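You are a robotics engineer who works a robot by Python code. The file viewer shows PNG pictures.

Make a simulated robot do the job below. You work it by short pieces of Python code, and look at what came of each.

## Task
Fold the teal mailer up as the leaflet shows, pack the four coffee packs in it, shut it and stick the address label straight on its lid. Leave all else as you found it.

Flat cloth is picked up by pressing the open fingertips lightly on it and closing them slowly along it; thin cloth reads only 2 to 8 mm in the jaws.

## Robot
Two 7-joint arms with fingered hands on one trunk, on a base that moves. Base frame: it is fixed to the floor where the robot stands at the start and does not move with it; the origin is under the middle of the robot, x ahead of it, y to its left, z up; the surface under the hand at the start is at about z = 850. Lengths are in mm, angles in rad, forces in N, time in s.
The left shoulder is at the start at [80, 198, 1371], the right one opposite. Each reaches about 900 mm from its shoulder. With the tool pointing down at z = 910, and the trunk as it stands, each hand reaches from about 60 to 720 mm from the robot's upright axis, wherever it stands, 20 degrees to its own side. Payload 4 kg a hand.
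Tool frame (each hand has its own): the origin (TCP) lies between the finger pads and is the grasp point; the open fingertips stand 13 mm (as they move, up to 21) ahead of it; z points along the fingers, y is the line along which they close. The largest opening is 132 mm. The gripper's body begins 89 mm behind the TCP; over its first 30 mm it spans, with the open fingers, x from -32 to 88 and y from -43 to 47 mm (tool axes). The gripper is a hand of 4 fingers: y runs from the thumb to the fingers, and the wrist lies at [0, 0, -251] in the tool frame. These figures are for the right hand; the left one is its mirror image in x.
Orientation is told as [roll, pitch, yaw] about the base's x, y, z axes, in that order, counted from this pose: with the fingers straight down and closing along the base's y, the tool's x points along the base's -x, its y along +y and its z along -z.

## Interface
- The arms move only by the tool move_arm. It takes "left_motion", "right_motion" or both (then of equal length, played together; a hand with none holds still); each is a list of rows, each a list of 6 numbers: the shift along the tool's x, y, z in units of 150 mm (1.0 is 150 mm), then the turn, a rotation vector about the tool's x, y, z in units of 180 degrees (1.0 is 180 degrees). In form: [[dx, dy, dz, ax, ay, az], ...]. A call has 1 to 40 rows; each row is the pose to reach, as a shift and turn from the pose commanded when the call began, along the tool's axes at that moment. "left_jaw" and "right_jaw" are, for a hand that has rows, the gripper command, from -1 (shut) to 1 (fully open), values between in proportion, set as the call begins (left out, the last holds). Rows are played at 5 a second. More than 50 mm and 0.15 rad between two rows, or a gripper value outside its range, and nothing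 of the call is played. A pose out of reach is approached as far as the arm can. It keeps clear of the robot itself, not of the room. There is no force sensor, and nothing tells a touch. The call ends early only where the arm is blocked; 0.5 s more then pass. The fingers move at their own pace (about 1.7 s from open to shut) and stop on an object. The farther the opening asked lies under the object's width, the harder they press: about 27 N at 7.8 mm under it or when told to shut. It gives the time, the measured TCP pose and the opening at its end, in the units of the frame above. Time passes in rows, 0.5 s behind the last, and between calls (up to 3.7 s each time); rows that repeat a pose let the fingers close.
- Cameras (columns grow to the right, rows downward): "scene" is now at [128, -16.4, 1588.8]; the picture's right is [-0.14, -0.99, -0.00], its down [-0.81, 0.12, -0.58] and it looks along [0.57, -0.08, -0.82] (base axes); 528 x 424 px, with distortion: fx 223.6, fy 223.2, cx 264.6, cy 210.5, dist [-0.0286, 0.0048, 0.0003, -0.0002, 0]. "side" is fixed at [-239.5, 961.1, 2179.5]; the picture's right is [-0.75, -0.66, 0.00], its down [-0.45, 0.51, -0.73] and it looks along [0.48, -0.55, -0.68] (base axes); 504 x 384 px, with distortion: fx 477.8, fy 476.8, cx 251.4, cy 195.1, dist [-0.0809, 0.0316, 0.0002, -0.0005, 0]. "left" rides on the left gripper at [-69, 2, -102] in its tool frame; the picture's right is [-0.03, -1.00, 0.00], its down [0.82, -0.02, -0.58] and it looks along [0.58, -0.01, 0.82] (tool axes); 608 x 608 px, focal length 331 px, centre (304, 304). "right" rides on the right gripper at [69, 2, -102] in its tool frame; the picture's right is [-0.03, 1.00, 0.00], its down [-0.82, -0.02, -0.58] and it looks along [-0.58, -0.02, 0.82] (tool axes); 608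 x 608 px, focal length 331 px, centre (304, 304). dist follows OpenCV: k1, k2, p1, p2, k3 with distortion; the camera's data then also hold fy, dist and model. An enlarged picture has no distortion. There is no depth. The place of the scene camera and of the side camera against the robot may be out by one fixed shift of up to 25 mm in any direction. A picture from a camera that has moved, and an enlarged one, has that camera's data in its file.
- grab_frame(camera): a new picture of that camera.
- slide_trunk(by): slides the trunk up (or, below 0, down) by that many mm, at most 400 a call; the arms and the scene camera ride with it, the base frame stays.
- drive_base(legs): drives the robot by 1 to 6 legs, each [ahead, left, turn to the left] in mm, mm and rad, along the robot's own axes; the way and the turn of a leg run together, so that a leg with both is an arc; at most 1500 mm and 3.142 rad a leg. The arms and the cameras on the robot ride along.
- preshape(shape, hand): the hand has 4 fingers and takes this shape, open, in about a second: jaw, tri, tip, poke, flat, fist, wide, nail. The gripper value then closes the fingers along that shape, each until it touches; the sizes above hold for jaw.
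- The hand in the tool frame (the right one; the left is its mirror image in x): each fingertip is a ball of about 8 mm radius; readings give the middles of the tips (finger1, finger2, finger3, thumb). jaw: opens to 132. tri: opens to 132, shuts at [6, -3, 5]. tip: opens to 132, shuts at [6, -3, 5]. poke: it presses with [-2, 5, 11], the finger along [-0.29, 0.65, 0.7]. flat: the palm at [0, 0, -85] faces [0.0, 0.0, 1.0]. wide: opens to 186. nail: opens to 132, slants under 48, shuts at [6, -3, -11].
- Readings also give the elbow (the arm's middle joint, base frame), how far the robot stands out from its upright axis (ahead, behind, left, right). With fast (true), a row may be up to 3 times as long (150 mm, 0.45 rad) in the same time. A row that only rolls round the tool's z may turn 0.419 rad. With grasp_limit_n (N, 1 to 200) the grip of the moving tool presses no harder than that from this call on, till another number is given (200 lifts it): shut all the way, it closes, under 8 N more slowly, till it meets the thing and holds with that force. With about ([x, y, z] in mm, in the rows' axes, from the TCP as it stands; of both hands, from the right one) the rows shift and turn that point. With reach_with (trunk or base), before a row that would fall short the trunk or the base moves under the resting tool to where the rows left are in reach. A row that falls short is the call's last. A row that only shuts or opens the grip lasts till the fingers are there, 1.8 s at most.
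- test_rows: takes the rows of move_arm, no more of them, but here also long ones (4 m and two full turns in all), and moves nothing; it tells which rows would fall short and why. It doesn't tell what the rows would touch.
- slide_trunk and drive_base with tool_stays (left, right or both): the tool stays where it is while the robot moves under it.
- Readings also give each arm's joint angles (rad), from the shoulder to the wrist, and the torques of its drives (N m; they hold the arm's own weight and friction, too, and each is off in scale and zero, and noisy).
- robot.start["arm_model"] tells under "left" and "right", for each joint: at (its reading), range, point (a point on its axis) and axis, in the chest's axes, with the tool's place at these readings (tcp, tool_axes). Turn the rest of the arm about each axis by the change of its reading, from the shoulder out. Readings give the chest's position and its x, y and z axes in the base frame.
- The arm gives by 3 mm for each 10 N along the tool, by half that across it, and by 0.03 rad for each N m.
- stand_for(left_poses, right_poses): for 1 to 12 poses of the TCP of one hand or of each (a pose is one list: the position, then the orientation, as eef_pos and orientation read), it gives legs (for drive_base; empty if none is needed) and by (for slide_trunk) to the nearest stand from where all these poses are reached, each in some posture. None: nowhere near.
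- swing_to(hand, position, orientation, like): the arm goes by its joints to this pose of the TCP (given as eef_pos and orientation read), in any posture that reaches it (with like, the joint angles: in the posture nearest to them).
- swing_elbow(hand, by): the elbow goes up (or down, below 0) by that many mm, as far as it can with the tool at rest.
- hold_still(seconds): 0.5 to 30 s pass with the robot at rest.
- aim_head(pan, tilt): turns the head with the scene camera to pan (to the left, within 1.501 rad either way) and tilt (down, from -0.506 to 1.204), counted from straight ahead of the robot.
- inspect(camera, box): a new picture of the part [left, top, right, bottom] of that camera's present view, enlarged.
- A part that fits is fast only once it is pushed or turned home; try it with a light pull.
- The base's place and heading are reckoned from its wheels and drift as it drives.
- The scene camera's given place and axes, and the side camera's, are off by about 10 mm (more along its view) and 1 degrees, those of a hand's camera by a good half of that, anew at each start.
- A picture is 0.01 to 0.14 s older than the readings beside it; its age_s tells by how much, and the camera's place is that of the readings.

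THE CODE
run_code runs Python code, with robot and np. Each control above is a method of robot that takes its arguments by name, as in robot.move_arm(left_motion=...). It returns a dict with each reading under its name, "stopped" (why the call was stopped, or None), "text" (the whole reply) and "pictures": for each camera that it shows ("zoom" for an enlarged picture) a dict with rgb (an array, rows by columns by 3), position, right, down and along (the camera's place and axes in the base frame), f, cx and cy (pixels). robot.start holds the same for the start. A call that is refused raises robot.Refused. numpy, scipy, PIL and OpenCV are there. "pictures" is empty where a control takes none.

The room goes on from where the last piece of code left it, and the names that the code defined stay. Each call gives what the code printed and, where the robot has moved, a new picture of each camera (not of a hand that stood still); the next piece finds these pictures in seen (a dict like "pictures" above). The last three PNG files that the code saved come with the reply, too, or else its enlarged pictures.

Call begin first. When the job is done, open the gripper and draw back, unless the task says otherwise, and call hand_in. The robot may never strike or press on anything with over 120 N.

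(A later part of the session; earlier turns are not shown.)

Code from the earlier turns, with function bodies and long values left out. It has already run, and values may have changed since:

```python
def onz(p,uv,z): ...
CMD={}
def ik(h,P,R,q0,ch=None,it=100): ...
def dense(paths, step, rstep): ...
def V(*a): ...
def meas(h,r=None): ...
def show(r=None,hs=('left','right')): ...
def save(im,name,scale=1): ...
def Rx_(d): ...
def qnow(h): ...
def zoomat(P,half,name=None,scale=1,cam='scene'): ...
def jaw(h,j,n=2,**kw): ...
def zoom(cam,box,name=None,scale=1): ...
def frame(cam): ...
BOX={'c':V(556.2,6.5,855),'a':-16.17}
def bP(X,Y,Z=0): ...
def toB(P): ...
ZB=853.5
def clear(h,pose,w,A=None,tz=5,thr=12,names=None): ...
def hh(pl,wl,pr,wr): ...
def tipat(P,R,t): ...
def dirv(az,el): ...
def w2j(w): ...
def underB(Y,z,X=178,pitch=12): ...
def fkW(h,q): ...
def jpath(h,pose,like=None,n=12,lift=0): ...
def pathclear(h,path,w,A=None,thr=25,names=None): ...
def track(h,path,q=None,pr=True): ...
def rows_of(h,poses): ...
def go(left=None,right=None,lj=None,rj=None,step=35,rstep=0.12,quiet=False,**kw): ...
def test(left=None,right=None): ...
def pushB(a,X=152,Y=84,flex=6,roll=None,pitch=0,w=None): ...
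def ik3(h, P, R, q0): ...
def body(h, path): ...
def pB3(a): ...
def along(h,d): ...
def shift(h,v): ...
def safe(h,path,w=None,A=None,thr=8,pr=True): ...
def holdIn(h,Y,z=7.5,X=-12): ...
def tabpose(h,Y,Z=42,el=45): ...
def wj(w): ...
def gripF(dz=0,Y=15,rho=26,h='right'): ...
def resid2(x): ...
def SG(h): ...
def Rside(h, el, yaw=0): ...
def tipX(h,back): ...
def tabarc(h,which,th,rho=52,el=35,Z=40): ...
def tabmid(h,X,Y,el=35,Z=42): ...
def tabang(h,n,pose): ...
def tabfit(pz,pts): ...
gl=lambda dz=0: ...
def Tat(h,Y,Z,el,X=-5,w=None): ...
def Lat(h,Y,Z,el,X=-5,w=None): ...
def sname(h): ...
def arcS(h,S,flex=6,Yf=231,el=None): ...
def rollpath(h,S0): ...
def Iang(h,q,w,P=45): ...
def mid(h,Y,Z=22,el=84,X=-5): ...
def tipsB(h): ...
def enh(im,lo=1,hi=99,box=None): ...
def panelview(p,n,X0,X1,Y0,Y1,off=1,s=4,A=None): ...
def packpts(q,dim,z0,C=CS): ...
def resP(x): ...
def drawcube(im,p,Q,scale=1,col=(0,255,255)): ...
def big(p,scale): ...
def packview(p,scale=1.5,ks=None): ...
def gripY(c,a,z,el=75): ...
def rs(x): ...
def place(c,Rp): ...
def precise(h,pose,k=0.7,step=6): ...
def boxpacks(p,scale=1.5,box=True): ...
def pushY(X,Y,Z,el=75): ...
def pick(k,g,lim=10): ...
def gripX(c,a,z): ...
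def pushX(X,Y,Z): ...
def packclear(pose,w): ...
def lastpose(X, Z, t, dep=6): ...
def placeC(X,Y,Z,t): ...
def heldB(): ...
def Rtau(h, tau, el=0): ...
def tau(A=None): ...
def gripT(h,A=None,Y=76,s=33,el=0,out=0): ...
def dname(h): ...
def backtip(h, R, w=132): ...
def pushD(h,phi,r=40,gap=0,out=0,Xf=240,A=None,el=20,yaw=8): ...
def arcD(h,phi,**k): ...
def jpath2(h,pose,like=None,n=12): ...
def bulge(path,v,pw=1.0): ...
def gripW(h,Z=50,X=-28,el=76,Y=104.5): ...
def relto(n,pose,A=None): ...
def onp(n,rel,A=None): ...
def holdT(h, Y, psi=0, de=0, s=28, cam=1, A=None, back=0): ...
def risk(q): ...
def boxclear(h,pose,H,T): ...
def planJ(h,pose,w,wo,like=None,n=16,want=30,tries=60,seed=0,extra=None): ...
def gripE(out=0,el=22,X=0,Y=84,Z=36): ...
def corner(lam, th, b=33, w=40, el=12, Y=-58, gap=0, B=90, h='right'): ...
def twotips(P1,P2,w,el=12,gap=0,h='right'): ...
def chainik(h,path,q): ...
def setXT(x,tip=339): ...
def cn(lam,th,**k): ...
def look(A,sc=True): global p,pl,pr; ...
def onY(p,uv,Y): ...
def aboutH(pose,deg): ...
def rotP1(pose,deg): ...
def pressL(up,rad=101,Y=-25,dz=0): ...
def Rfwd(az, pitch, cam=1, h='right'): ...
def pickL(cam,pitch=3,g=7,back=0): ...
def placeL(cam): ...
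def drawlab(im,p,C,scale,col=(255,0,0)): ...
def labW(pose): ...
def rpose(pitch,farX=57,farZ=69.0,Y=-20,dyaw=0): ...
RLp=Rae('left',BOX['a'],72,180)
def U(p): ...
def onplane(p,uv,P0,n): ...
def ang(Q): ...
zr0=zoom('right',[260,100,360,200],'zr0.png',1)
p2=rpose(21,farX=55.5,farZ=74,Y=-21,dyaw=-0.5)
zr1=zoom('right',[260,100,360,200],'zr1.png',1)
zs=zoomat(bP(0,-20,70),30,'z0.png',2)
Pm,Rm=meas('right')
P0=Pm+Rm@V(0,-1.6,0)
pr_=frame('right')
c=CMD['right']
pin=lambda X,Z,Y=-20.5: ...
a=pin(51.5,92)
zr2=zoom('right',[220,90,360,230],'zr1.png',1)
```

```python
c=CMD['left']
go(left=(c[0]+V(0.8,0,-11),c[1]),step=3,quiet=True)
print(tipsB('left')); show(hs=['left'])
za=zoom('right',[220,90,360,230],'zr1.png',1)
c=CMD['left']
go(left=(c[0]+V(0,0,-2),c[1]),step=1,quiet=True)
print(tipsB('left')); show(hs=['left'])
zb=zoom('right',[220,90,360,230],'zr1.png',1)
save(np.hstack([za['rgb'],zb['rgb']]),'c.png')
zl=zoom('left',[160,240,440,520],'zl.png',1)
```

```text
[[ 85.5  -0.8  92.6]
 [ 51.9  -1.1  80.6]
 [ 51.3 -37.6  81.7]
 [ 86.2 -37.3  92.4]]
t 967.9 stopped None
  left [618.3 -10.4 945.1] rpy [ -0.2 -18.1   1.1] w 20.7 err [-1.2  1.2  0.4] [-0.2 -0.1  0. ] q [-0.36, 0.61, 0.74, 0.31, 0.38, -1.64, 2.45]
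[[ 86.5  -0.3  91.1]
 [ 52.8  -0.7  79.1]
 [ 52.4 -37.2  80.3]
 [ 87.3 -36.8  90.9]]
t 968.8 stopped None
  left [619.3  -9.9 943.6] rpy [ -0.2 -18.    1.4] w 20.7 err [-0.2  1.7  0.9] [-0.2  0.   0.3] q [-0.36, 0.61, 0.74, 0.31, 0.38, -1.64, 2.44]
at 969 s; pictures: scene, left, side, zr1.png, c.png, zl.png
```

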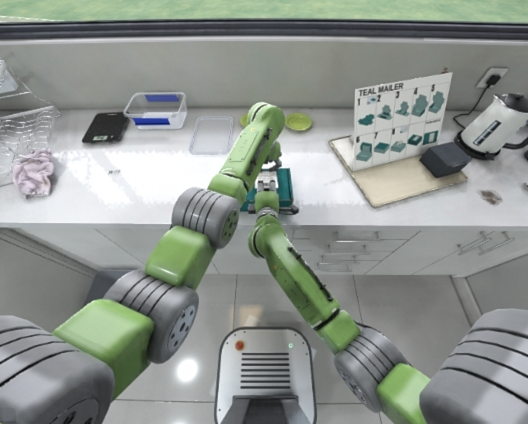

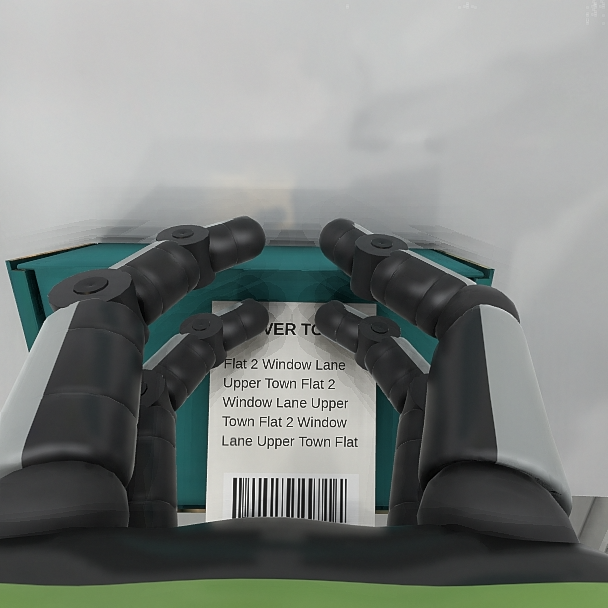

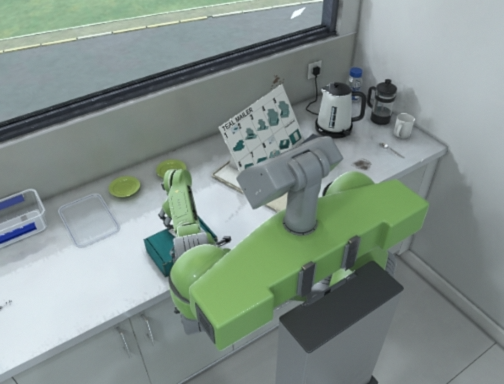

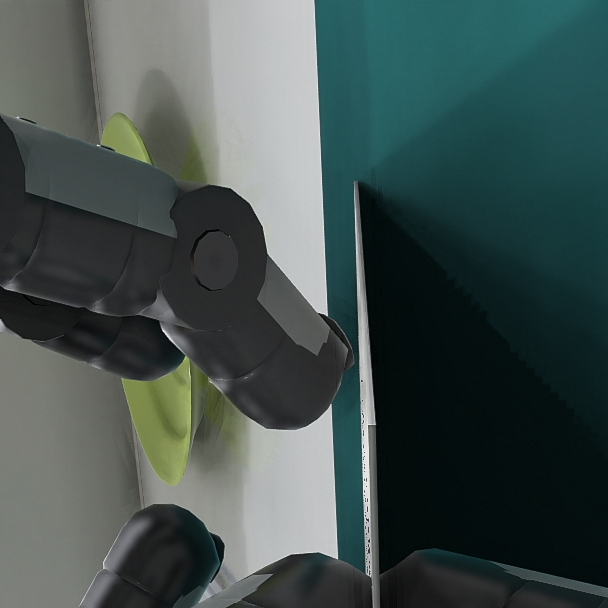

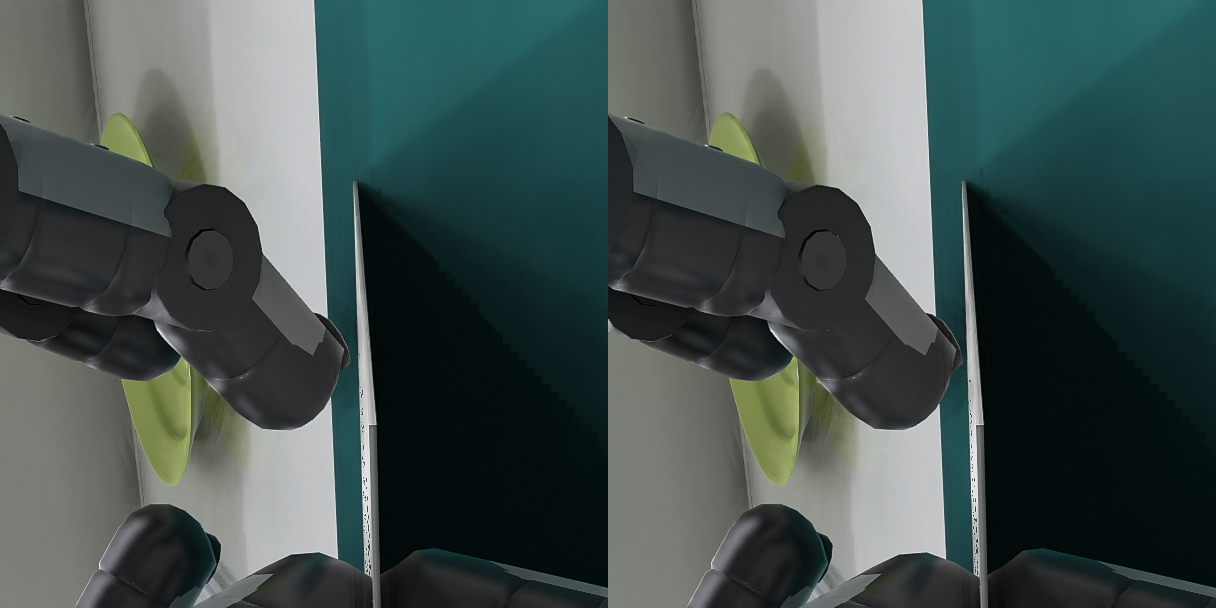

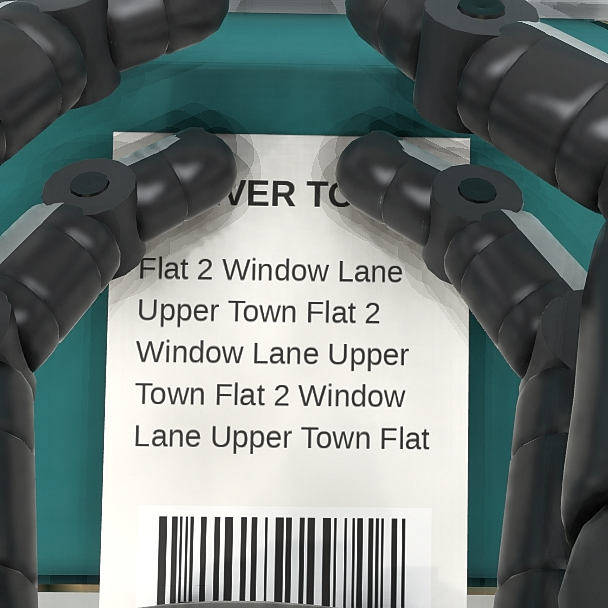

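```python
c=CMD['left']
go(left=(c[0]+V(-1.2,0,-3),c[1]),step=1.5,quiet=True)
print(tipsB('left')); show()
za=zb
zb=zoom('right',[220,90,360,230],'zr1.png',1)
save(np.hstack([za['rgb'],zb['rgb']]),'c.png')
zl=zoom('left',[160,240,440,520],'zl.png',1)
```

```text
[[ 86.1  -0.8  91. ]
 [ 52.5  -1.   79.1]
 [ 51.9 -37.5  80.1]
 [ 86.8 -37.3  90.7]]
t 969.4 stopped None
  left [618.9 -10.3 943.5] rpy [  0.  -18.    1.1] w 20.8 err [0.6 1.3 3.8] [-0.   0.   0.1] q [-0.36, 0.61, 0.74, 0.31, 0.37, -1.63, 2.44]
  right [504.2 -12.1 959.4] rpy [-69.2   0.2  90.6] w 0.0 err [-0.5  2.9 -0.1] [-0.2 -0.2  0.1] q [-0.62, -0.6, 1.14, 1.09, 1.99, 0.85, 0.8]
at 969 s; pictures: scene, side, zr1.png, c.png, zl.png
```

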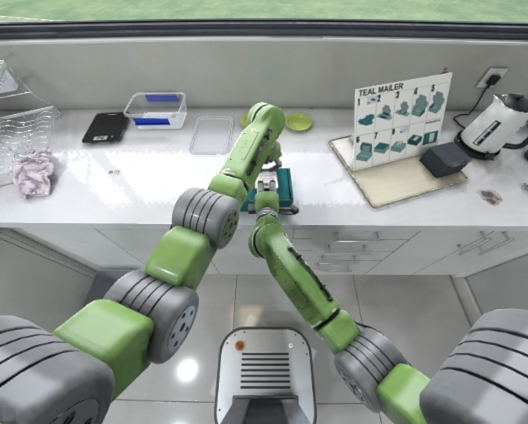

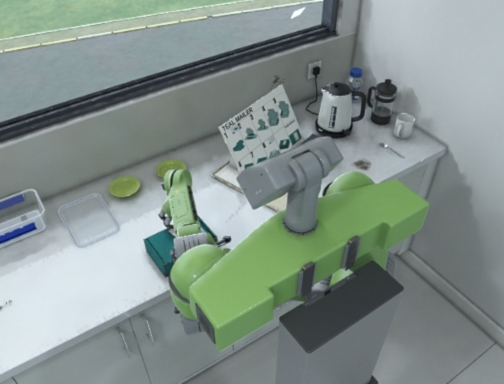

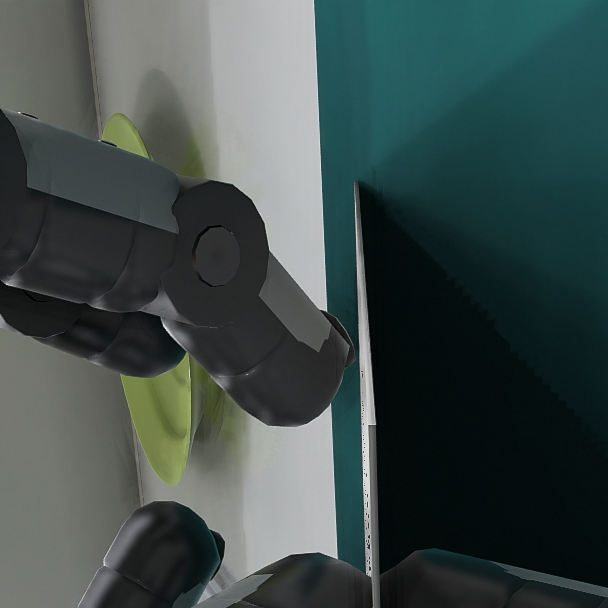

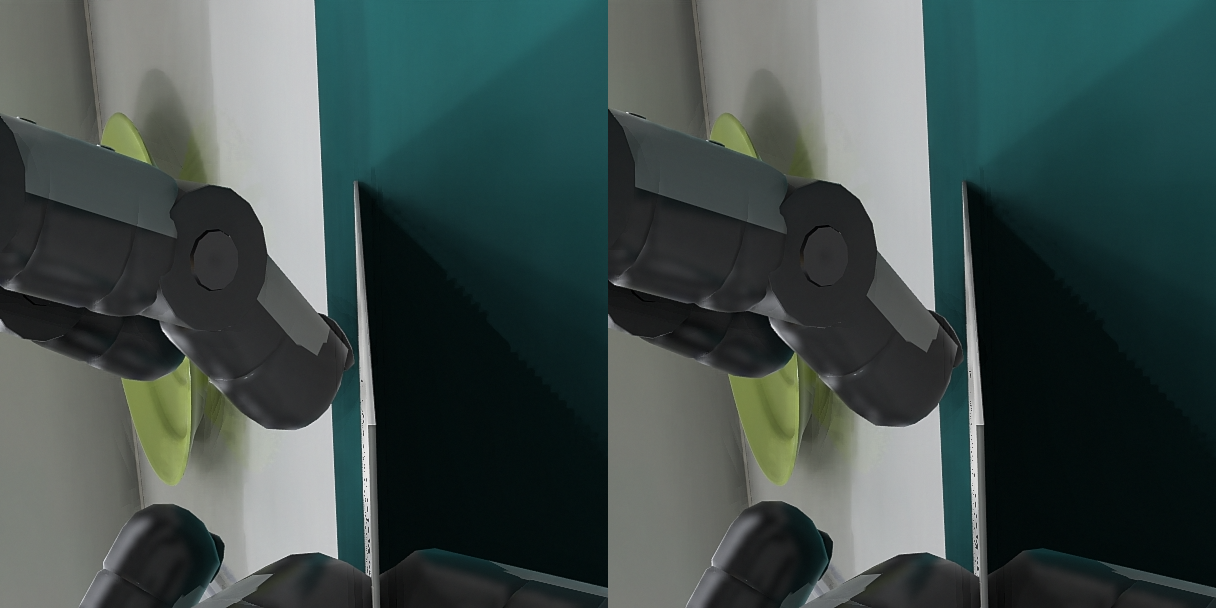

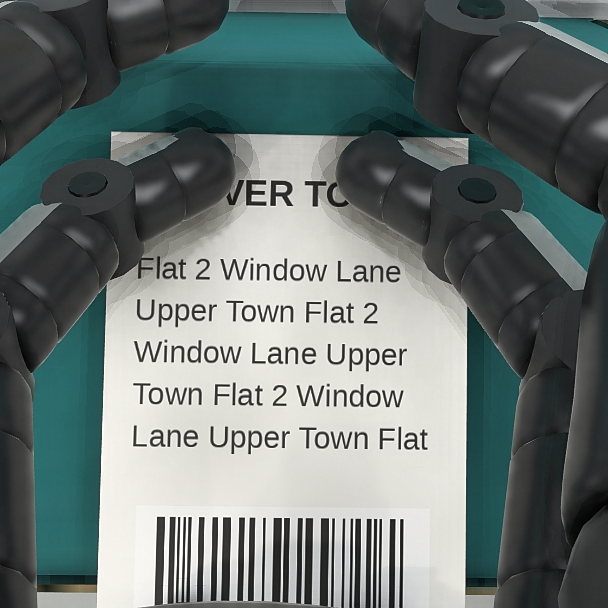

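```python
c=CMD['right']
up=-c[1][:,1]
go(right=[(c[0]+up*1.5,c[1]),(c[0]+up*3,c[1]),(c[0]+up*3,c[1])],rj=w2j(7),step=2,quiet=True)
show()
print(tipsB('right'))
pr_=frame('right'); save(pr_['rgb'],'r.png',1)
zl=zoom('left',[160,240,440,520],'zl.png',1)
```

```text
t 970.4 stopped None
  left [618.4 -10.8 944.3] rpy [  0.  -18.    1.1] w 20.8 err [0.1 0.8 4.6] [-0.   0.   0.1] q [-0.36, 0.61, 0.74, 0.31, 0.37, -1.64, 2.44]
  right [505.3 -12.8 962.9] rpy [-69.2   0.2  90.6] w 8.0 err [-0.4  2.1  0.6] [-0.2 -0.2  0.1] q [-0.62, -0.61, 1.15, 1.09, 2.0, 0.86, 0.78]
[[-45.5 -38.4  98.9]
 [-45.6  -1.8 100.2]
 [-38.8  -2.3 116. ]
 [-38.6 -38.1 116. ]]
at 970 s; pictures: scene, right, side, r.png, zl.png
```

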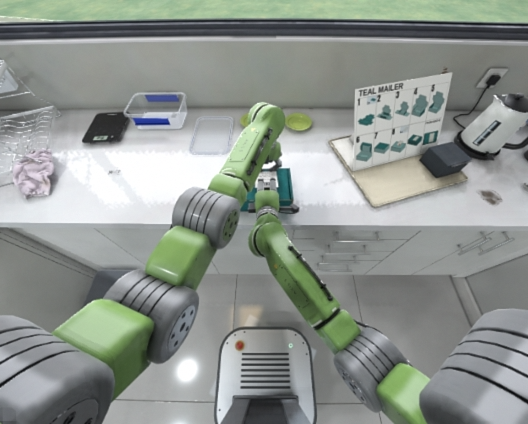

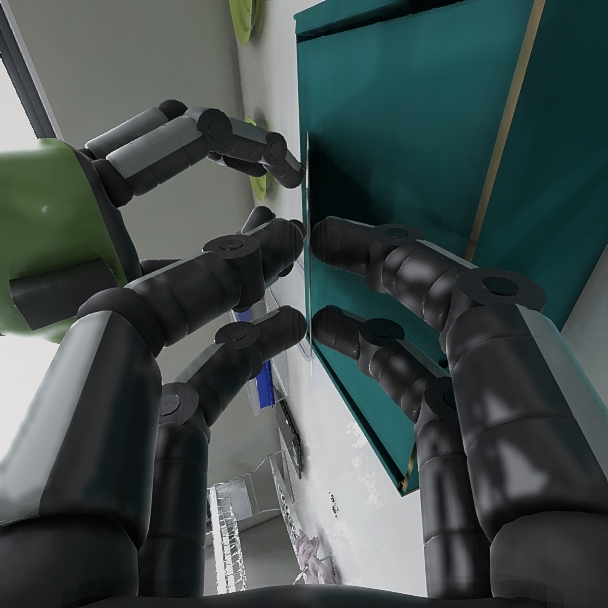

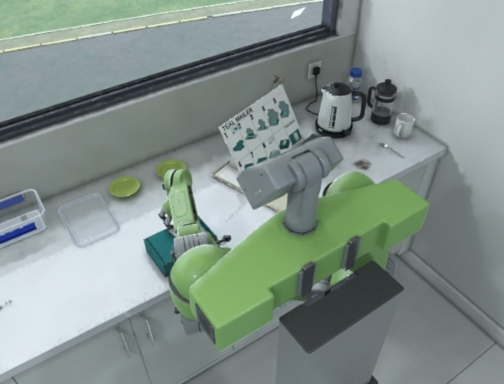

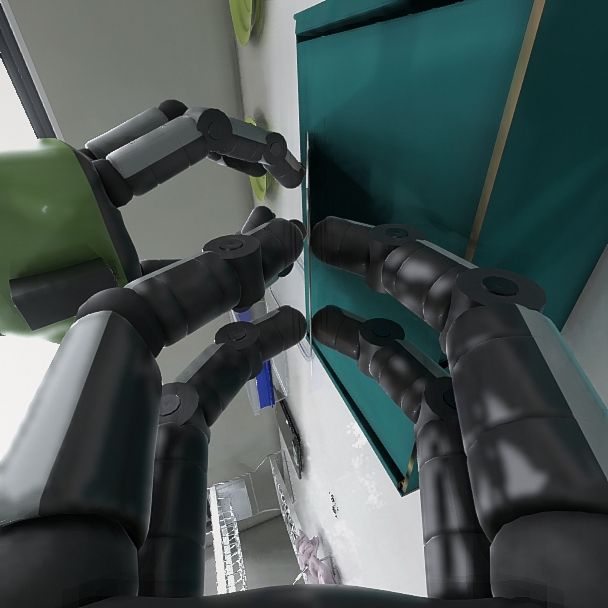

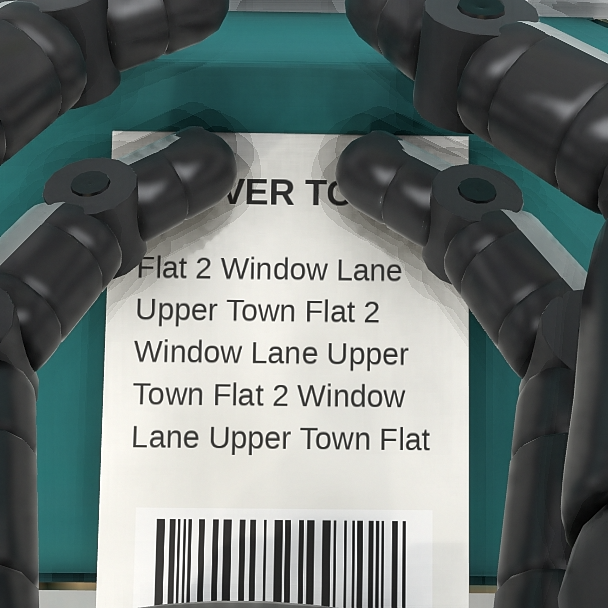

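```python
c=CMD['right']
bx=dirv(BOX['a'],0)
pa=[(c[0]-bx*d+V(0,0,-dz),c[1]) for d,dz in ((6,0),(12,0),(16,1),(22,3),(30,3))]
print(pathclear('right',pa,8,thr=30,names=['F','lid']))
go(right=pa[:3],step=2,quiet=True)
p_1=frame('right')
go(right=pa[3:],step=2,quiet=True)
p_2=frame('right')
show()
save(np.hstack([p_1['rgb'],p_2['rgb']]),'c.png')
zl=zoom('left',[160,240,440,520],'zl.png',1)
```

```text
{'F': (6.6, -7), 'lid': (9.7, -7)}
t 974.5 stopped None
  left [618.3 -10.1 941.5] rpy [ -0.  -18.1   1.1] w 20.4 err [-0.   1.5  1.8] [ 0.  -0.1  0. ] q [-0.36, 0.61, 0.74, 0.31, 0.37, -1.63, 2.44]
  right [475.2 -13.5 958.6] rpy [-69.2   0.2  90.6] w 7.2 err [-0.6  2.  -0.7] [-0.2 -0.2  0.1] q [-0.67, -0.7, 1.15, 1.18, 1.94, 0.9, 0.83]
at 974 s; pictures: scene, right, side, c.png, zl.png
```

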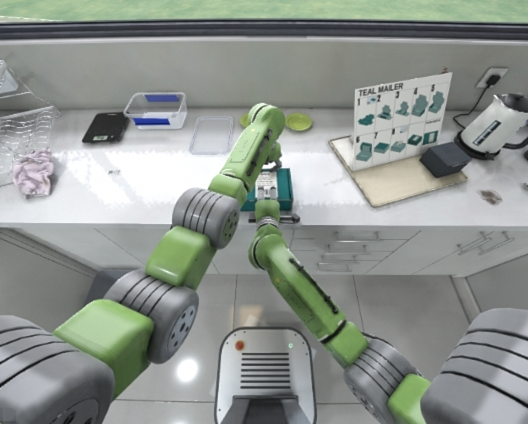

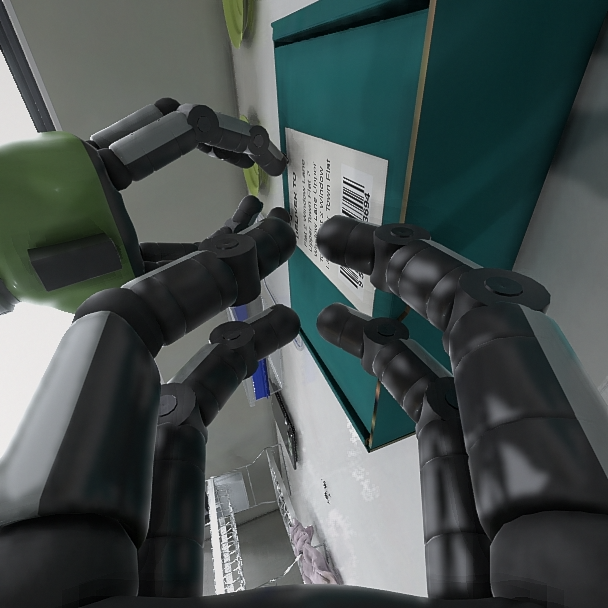

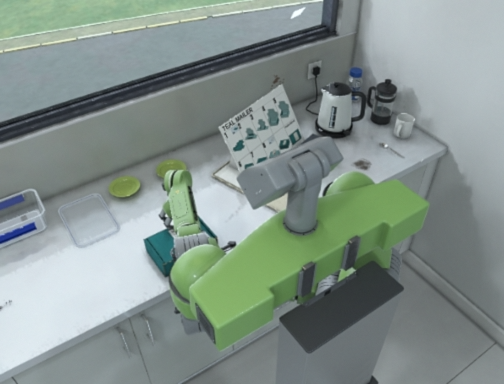

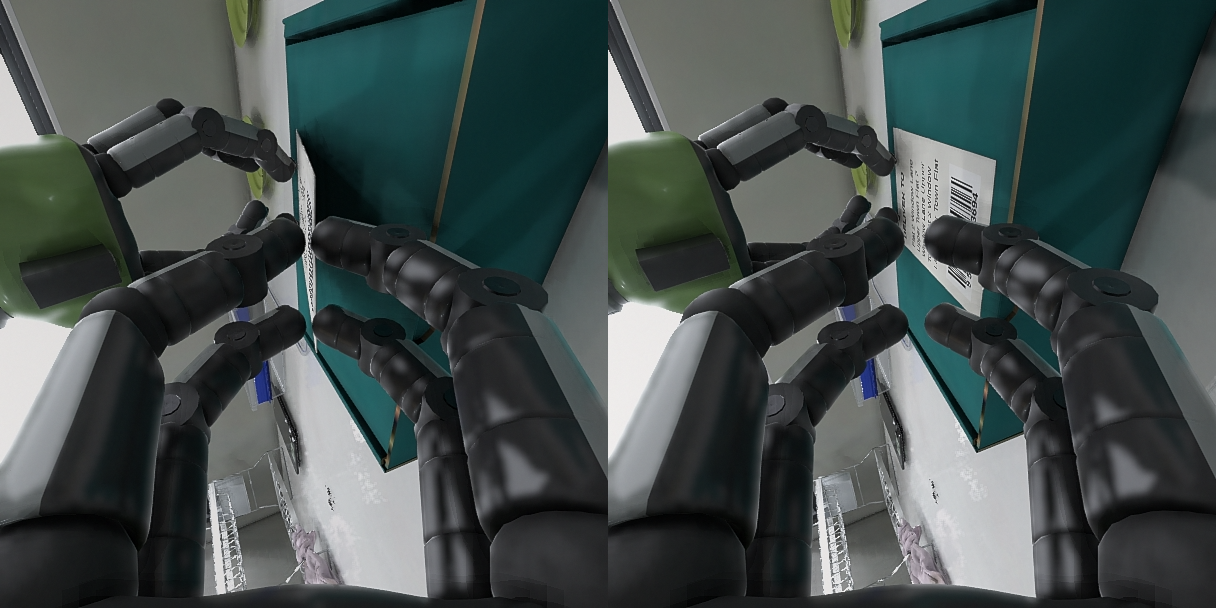

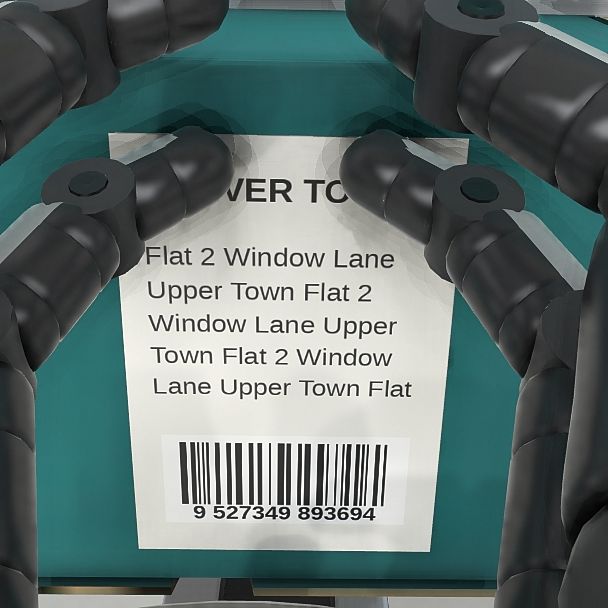

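```python
for nm,pts in (('far',[(108,132),(470,138)]),('near',[(139,548),(430,552)]),('left',[(108,132),(139,548)]),('right',[(470,138),(430,552)]),('back',[(140,57),(410,63)]),('front',[(40,586),(550,593)])):
    Q=toB(onz(zl,np.array(pts,float),ZB+68)); print(nm,Q.round(1).tolist(),ang(Q))
c=CMD['right']
r1=(c[0]+V(-15,-15,45),c[1]); r2=(V(455,-150,1030),Rfwd(BOX['a']+5,21,1))
safe('right',[r1,r2],8)
go(right=[r1,r2],step=20)
zs=zoomat(bP(0,-20,70),30,'z0.png',2)
```

```text
far [[52.7, 17.2, 68.0], [52.8, -58.3, 68.0]] 0.09
near [[-57.8, 16.5, 68.0], [-58.0, -57.6, 68.0]] -0.16
left [[52.7, 17.2, 68.0], [-57.8, 16.5, 68.0]] 0.39
right [[52.8, -58.3, 68.0], [-58.0, -57.6, 68.0]] -0.35
back [[68.6, 9.8, 68.0], [68.4, -44.8, 68.0]] -0.17
front [[-70.7, 42.7, 68.0], [-71.2, -90.0, 68.0]] -0.2
right body (0.08, [-0.33, -1.01, 1.24, 1.54, 2.55, 0.72, 0.25]) clear {}
Traceback (most recent call last):
  File "code208", line 5, in <module>
    safe('right',[r1,r2],8)
    ~~~~^^^^^^^^^^^^^^^^^^^
  File "code57", line 8, in safe
    assert ok
           ^^
AssertionError
at 974 s; pictures: scene, side
```

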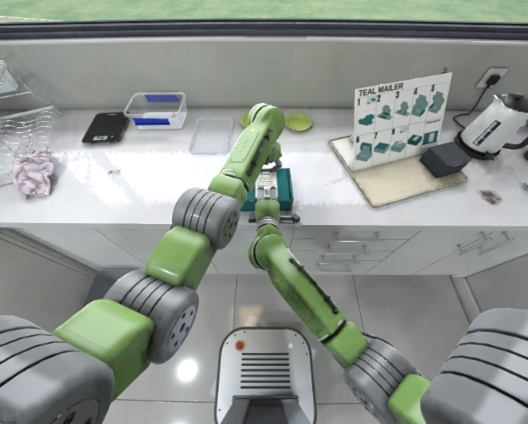

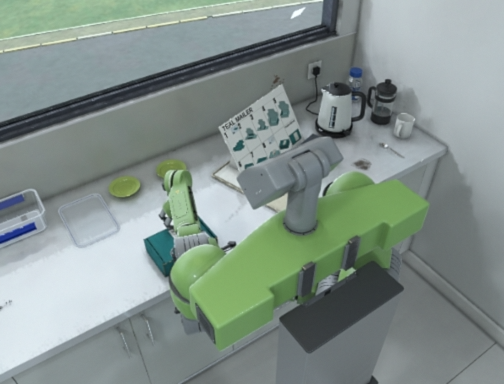

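```python
r1=(c[0]+V(-5,-10,40),c[1]); r2=(V(495,-110,1015),Rfwd(BOX['a']+5,12,1)); r3=(V(545,-190,1025),Rfwd(BOX['a']+10,4,1))
print(min(hh(CMD['left'],20,p,8) for p in dense({'right':[r1,r2,r3]},15,0.1)['right']))
safe('right',[r1,r2,r3],8)
go(right=[r1,r2,r3],step=20)
zs=zoomat(bP(0,-20,70),30,'z0.png',2)
```

```text
36.3
right ['right hand would fall short: row 3 (row 3: joint 3, 5 at its end (1 is at the shoulder); short by 61.0 mm and 0.105 rad; another posture of the arm reaches the last pose; with reach_with the robot looks for a place from which the rows are in reach)']
right body (0.36, [-0.06, -1.05, 1.63, 0.87, 1.37, -0.11, 1.82]) clear {}
Traceback (most recent call last):
  File "code209", line 3, in <module>
    safe('right',[r1,r2,r3],8)
    ~~~~^^^^^^^^^^^^^^^^^^^^^^
  File "code57", line 8, in safe
    assert ok
           ^^
AssertionError
at 974 s; pictures: scene, side
```

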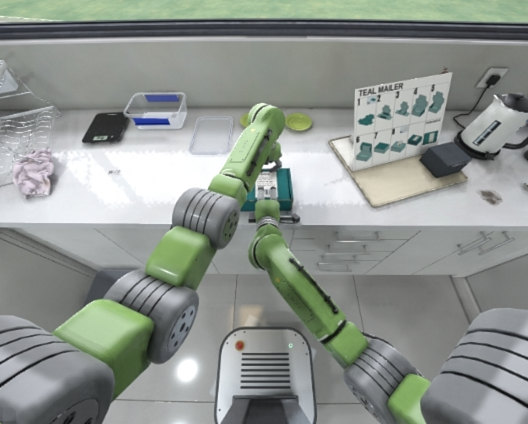

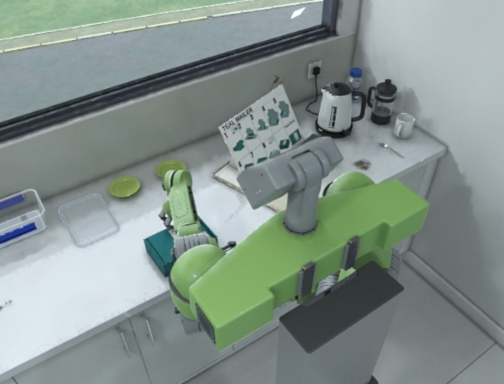

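```python
for P,az,pit in ((V(470,-220,990),-10,60),(V(470,-220,990),0,75),(V(480,-200,1000),-20,50),(V(450,-230,980),0,90)):
    try:
        pa=bulge(jpath2('right',(P,Rfwd(az,pit,1)),n=16),(0,0,15),0.5)
        print(P,az,pit,ik('right',*pa[-1],qnow('right'))[0].round(2),test(right=pa),body('right',pa),pathclear('right',pa,8,thr=30,names=['F','lid','SR','PR']),min(hh(CMD['left'],20,p,8) for p in pa))
    except AssertionError as e: print(P,az,pit,e)
```

```text
[ 470. -220.  990.] -10 60 [-0.  -0.7  1.6  1.   2.5  1.7 -0.3] True (-0.12, [-0.01, -0.54, 1.35, 1.24, 2.46, 1.87, -0.43]) {'F': (15.7, -4), 'lid': (19.2, -4), 'SR': (22.3, -7), 'PR': (22.4, -7)} 41.4
[ 470. -220.  990.] 0 75 [ 0.  -0.4  1.6  0.7  2.4  2.1 -0.8] True (-0.32, [-0.61, -0.68, 1.18, 1.18, 2.0, 0.99, 0.68]) {'F': (11.6, -7), 'lid': (14.9, -7), 'PR': (11.1, -7), 'SR': (11.1, -7)} 39.2
[ 480. -200. 1000.] -20 50 [-0.2 -0.8  1.6  1.   2.4  1.5  0.1] True (-0.2, [-0.18, -0.59, 1.32, 1.3, 2.3, 1.69, -0.04]) {'F': (16.9, -4), 'lid': (20.4, -4)} 38.6
[ 450. -230.  980.] 0 90 [ 0.1 -0.1  1.6  0.4  2.3  2.4 -0.9] True (-0.34, [-0.61, -0.66, 1.18, 1.16, 1.99, 1.0, 0.67]) {'F': (-0.1, -13), 'lid': (3.4, -7), 'PR': (-1.3, -7), 'SR': (-1.3, -7)} 40.3
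at 974 s; pictures: scene, side
```

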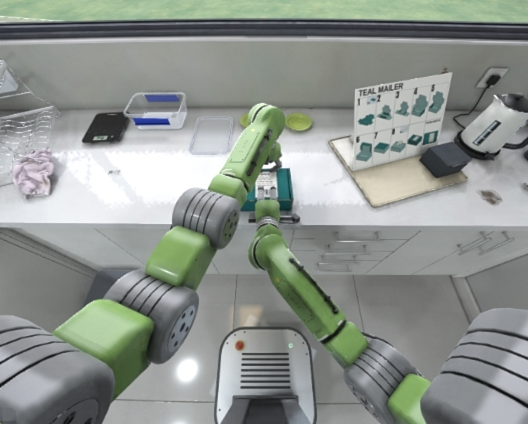

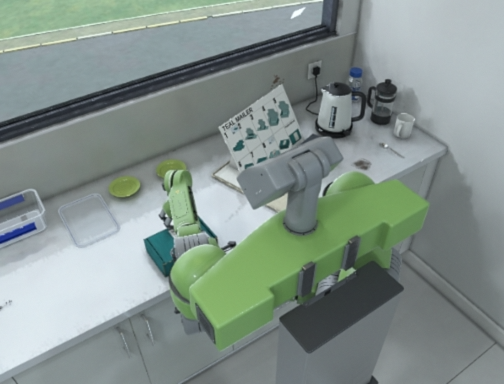

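```python
c=CMD['right']
go(right=(c[0]+V(-3,0,25),c[1]),step=15,quiet=True)
pa=bulge(jpath2('right',(V(480,-215,995),Rfwd(-8,65,1)),n=16),(0,0,12),0.5)
print(pathclear('right',pa,8,thr=40,names=['F','lid','SR','PR']),min(hh(CMD['left'],20,p,8) for p in pa))
safe('right',pa,8)
go(right=pa,step=25)
zs=zoomat(bP(0,-20,70),30,'z0.png',2)
```

```text
{'F': (32.4, -7), 'lid': (36.2, -7), 'SR': (32.3, -7), 'PR': (32.5, -7)} 30.9
right body (-0.23, [-0.01, -0.43, 1.4, 1.08, 2.43, 1.98, -0.52]) clear {}
t 979.1 stopped None
  right [ 479.7 -212.6  996.2] rpy [-25.4  -0.1  82. ] w 7.2 err [-0.3  2.4  1.2] [ 0.1 -0.4  0. ] q [-0.02, -0.56, 1.66, 0.87, 2.49, 1.85, -0.44]
at 979 s; pictures: scene, right, side, z0.png
```

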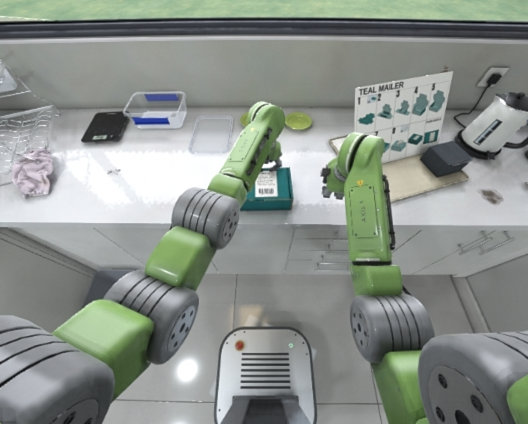

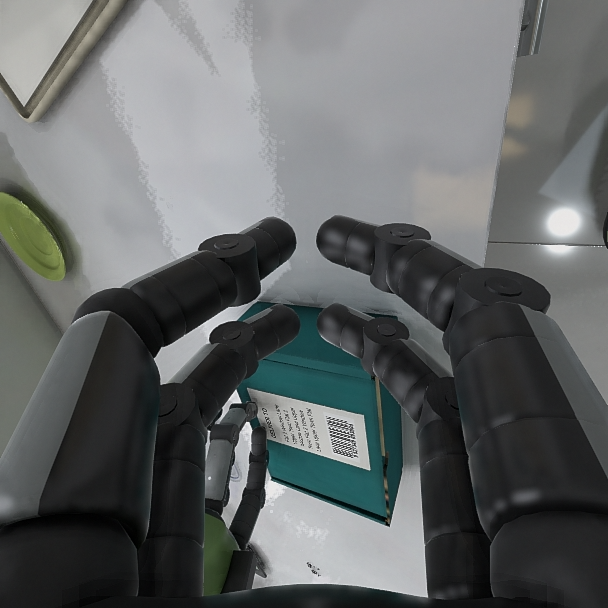

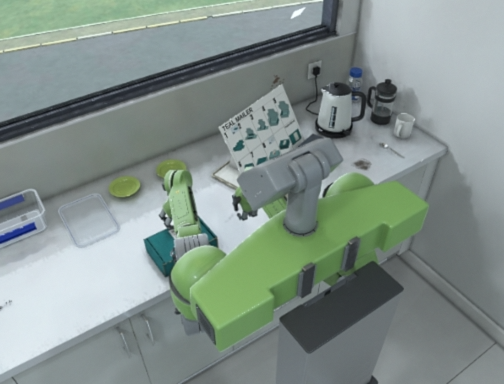

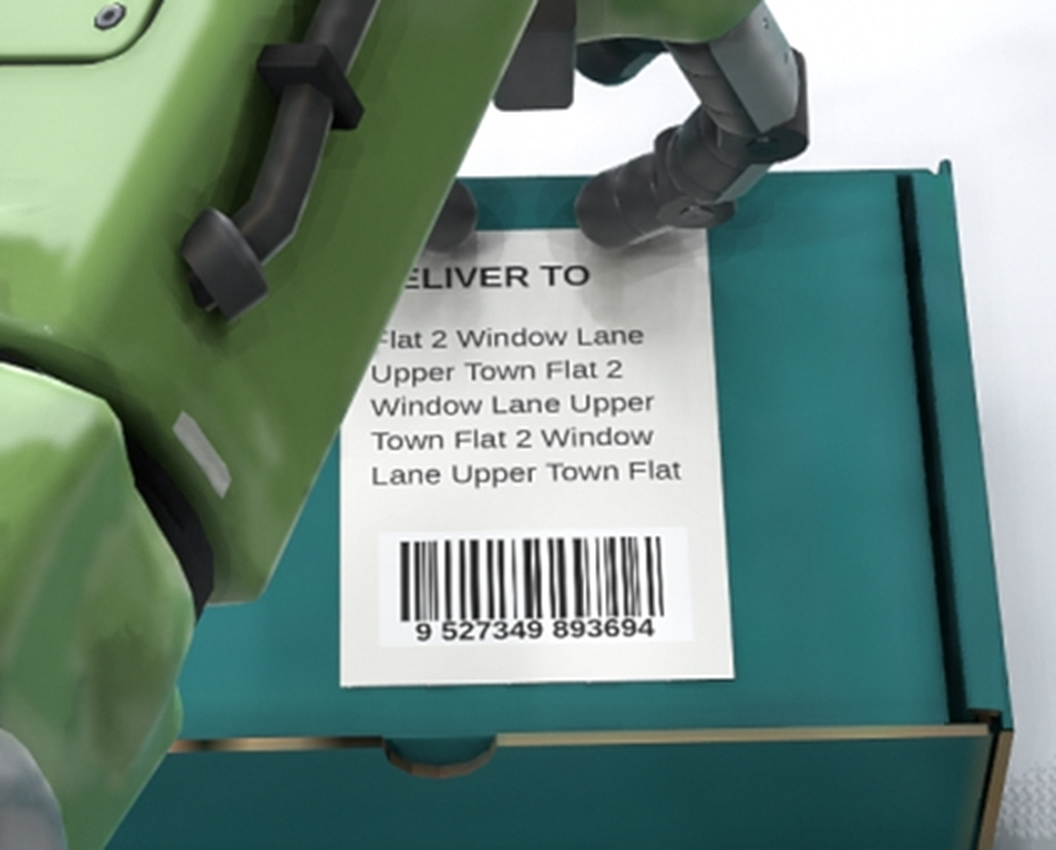

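```python
RLp2=RLp@Rx_(0.8)
print(np.round(toB(bP(0,0,0)+np.array([[18,18,5],[18,-18,5]])@RLp2.T),1))
def zc(X): return 77.3+(X-52)*0.021
def press(X,Y=-20.5,d=3.0,R=None,lj=None):
    R=RLp if R is None else R
    f=lambda Z: tipat(bP(X,Y,Z),R,(18,0,5))
    go(left=f(zc(X)+9),step=15,quiet=True,lj=lj)
    e0=meas('left')[0]-CMD['left'][0]
    go(left=[f(zc(X)+1),f(zc(X)-d/2),f(zc(X)-d-0.5)]+[f(zc(X)-d-0.5)]*3,step=4,quiet=True)
    e1=meas('left')[0]-CMD['left'][0]; t=tipsB('left')
    go(left=f(zc(X)+9),step=5,quiet=True)
    print('X',X,'Y',Y,'e0',e0.round(1),'e1',e1.round(1),t[1:3].tolist())
c=CMD['left']
go(left=[(c[0]+V(0,0,-2),c[1])]*4,step=2,quiet=True); show(hs=['left'])
go(left=(c[0]+V(0,0,12),c[1]),step=4,quiet=True)
press(38); press(19); press(0)
zl=zoom('left',[130,160,470,500],'zl.png',1)
```

```text
[[-15.5  17.9 -10.6]
 [-15.7 -18.1 -10.1]]
t 979.9 stopped None
  left [619.4 -10.5 940. ] rpy [ -0.2 -17.9   1.3] w 21.4 err [1.  1.1 2.3] [-0.2  0.1  0.1] q [-0.36, 0.61, 0.74, 0.31, 0.38, -1.64, 2.45]
X 38 Y -20.5 e0 [-0.4  1.2  0.6] e1 [1.1 0.6 4.7] [[39.4, -1.6, 77.4], [39.3, -38.0, 77.9]]
X 19 Y -20.5 e0 [-0.1  1.1  1.8] e1 [-0.3  1.7  3.4] [[18.4, -1.0, 77.1], [18.4, -36.9, 76.0]]
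X 0 Y -20.5 e0 [-1.7  0.7 -0.2] e1 [-1.2  2.2  2.8] [[-1.3, -0.4, 76.0], [-1.5, -36.3, 75.0]]
at 992 s; pictures: scene, left, side, zl.png
```

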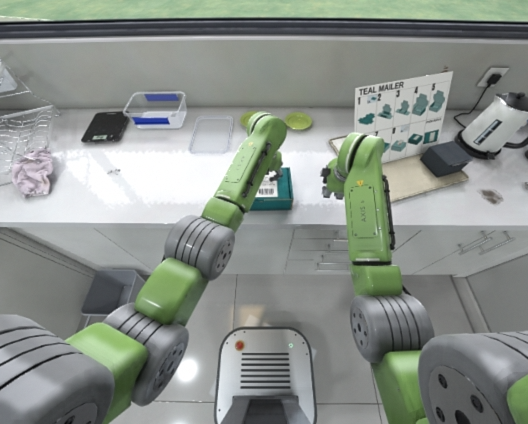

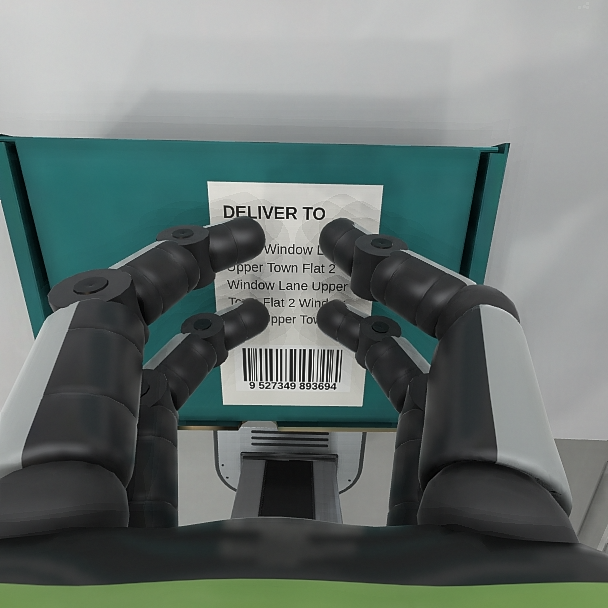

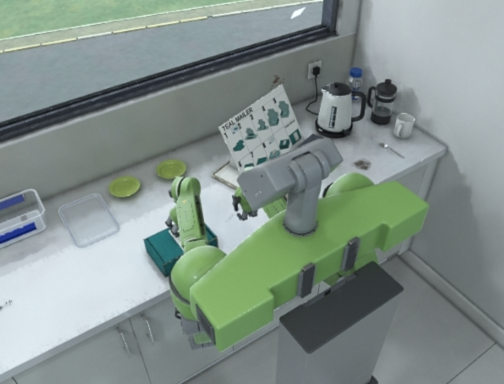

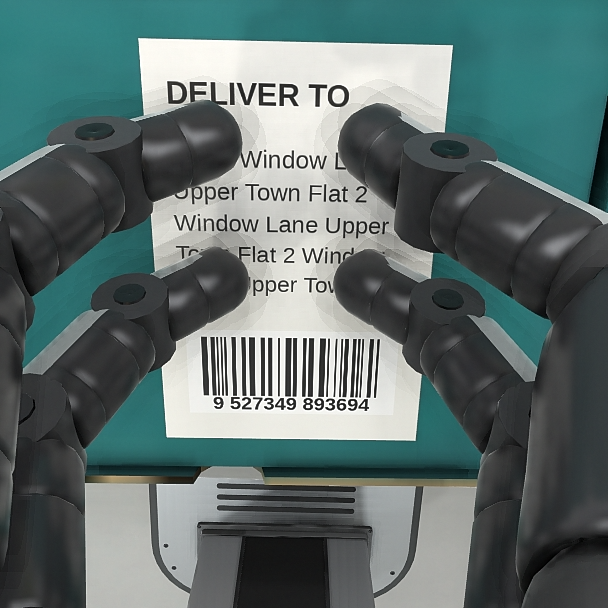

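```python
press(-19); press(-38); press(-50)
jaw('left',w2j(1.5),3)
for Y,Xs in ((5,(-49,-25,0,25,48)),(-21,(48,25,0,-25,-49)),(-47,(-49,-25,0,25,48))):
    for X in Xs: press(X,Y-1)
go(left=tipat(bP(20,-10,150),RLp,(18,0,5)),lj=w2j(90),step=20)
pl=frame('left'); save(pl['rgb'],'l.png',2)
```

```text
X -19 Y -20.5 e0 [ 0.4  1.6 -1.1] e1 [-0.8  1.2  3.3] [[-20.0, -1.4, 76.1], [-18.8, -37.2, 75.0]]
X -38 Y -20.5 e0 [-0.3  1.5  0.4] e1 [-0.1  0.6  3.4] [[-38.4, -2.1, 75.9], [-37.2, -37.9, 74.7]]
X -50 Y -20.5 e0 [-0.5  1.9  1.9] e1 [-0.3  0.7  2.9] [[-50.6, -2.0, 75.2], [-49.4, -37.8, 74.0]]
X -49 Y 4 e0 [-1.3  3.6  1.1] e1 [-0.9  3.   1.5] [[-49.8, 11.0, 73.0], [-50.1, 1.7, 74.8]]
X -25 Y 4 e0 [0.2 1.9 0.1] e1 [-0.7  0.9  3.1] [[-25.6, 9.0, 75.1], [-26.0, -0.3, 76.9]]
X 0 Y 4 e0 [0.2 1.  0.9] e1 [0.6 1.1 2.1] [[0.7, 9.1, 74.6], [0.3, -0.2, 76.4]]
X 25 Y 4 e0 [ 1.2  2.4 -0.1] e1 [-0.5  1.2  2.9] [[24.6, 9.2, 76.0], [24.2, -0.1, 77.8]]
X 48 Y 4 e0 [-2.1  1.4  1.7] e1 [-1.6  0.6  3.3] [[46.4, 8.7, 76.8], [46.1, -0.6, 78.6]]
X 48 Y -22 e0 [-0.8  0.8 -1. ] e1 [-1.7  1.6  2.6] [[46.4, -16.4, 76.1], [46.1, -25.7, 77.9]]
X 25 Y -22 e0 [-2.1  2.   2.2] e1 [-1.2  2.1  2.5] [[23.9, -15.9, 75.6], [23.5, -25.2, 77.4]]
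X 0 Y -22 e0 [0.1 1.7 0.6] e1 [0.2 0.2 2.6] [[0.3, -17.8, 75.0], [-0.1, -27.1, 76.9]]
X -25 Y -22 e0 [-0.2  1.4  2.8] e1 [0.2 2.1 3.3] [[-24.7, -15.8, 75.3], [-25.0, -25.1, 77.0]]
X -49 Y -22 e0 [0.4 2.4 0. ] e1 [-0.2  1.2  2.5] [[-49.1, -16.7, 74.0], [-49.4, -26.0, 75.8]]
X -49 Y -48 e0 [ 0.1  1.9 -0.7] e1 [-1.   1.8  1.7] [[-49.9, -42.2, 73.2], [-50.2, -51.5, 75.0]]
X -25 Y -48 e0 [-1.4  1.3  2.7] e1 [-1.7  1.5  2.7] [[-26.7, -42.4, 74.7], [-27.0, -51.7, 76.5]]
X 0 Y -48 e0 [-0.7  1.9  2. ] e1 [-0.7  1.8  4.1] [[-0.6, -42.1, 76.6], [-0.9, -51.4, 78.4]]
X 25 Y -48 e0 [-0.8  0.1  0.3] e1 [0.3 0.8 3.3] [[25.3, -43.1, 76.4], [25.0, -52.4, 78.2]]
X 48 Y -48 e0 [-0.4  1.2  2.8] e1 [-0.1  1.6  3. ] [[48.0, -42.4, 76.5], [47.7, -51.7, 78.3]]
t 1054.2 stopped None
  left [ 585.9    1.3 1014.4] rpy [ -0.3 -18.1   1.3] w 88.6 err [-0.7  2.9  0.6] [-0.3 -0.1  0.1] q [-0.36, 0.42, 1.19, 0.21, 0.47, -1.84, 2.52]
at 1054 s; pictures: scene, left, side, l.png
```

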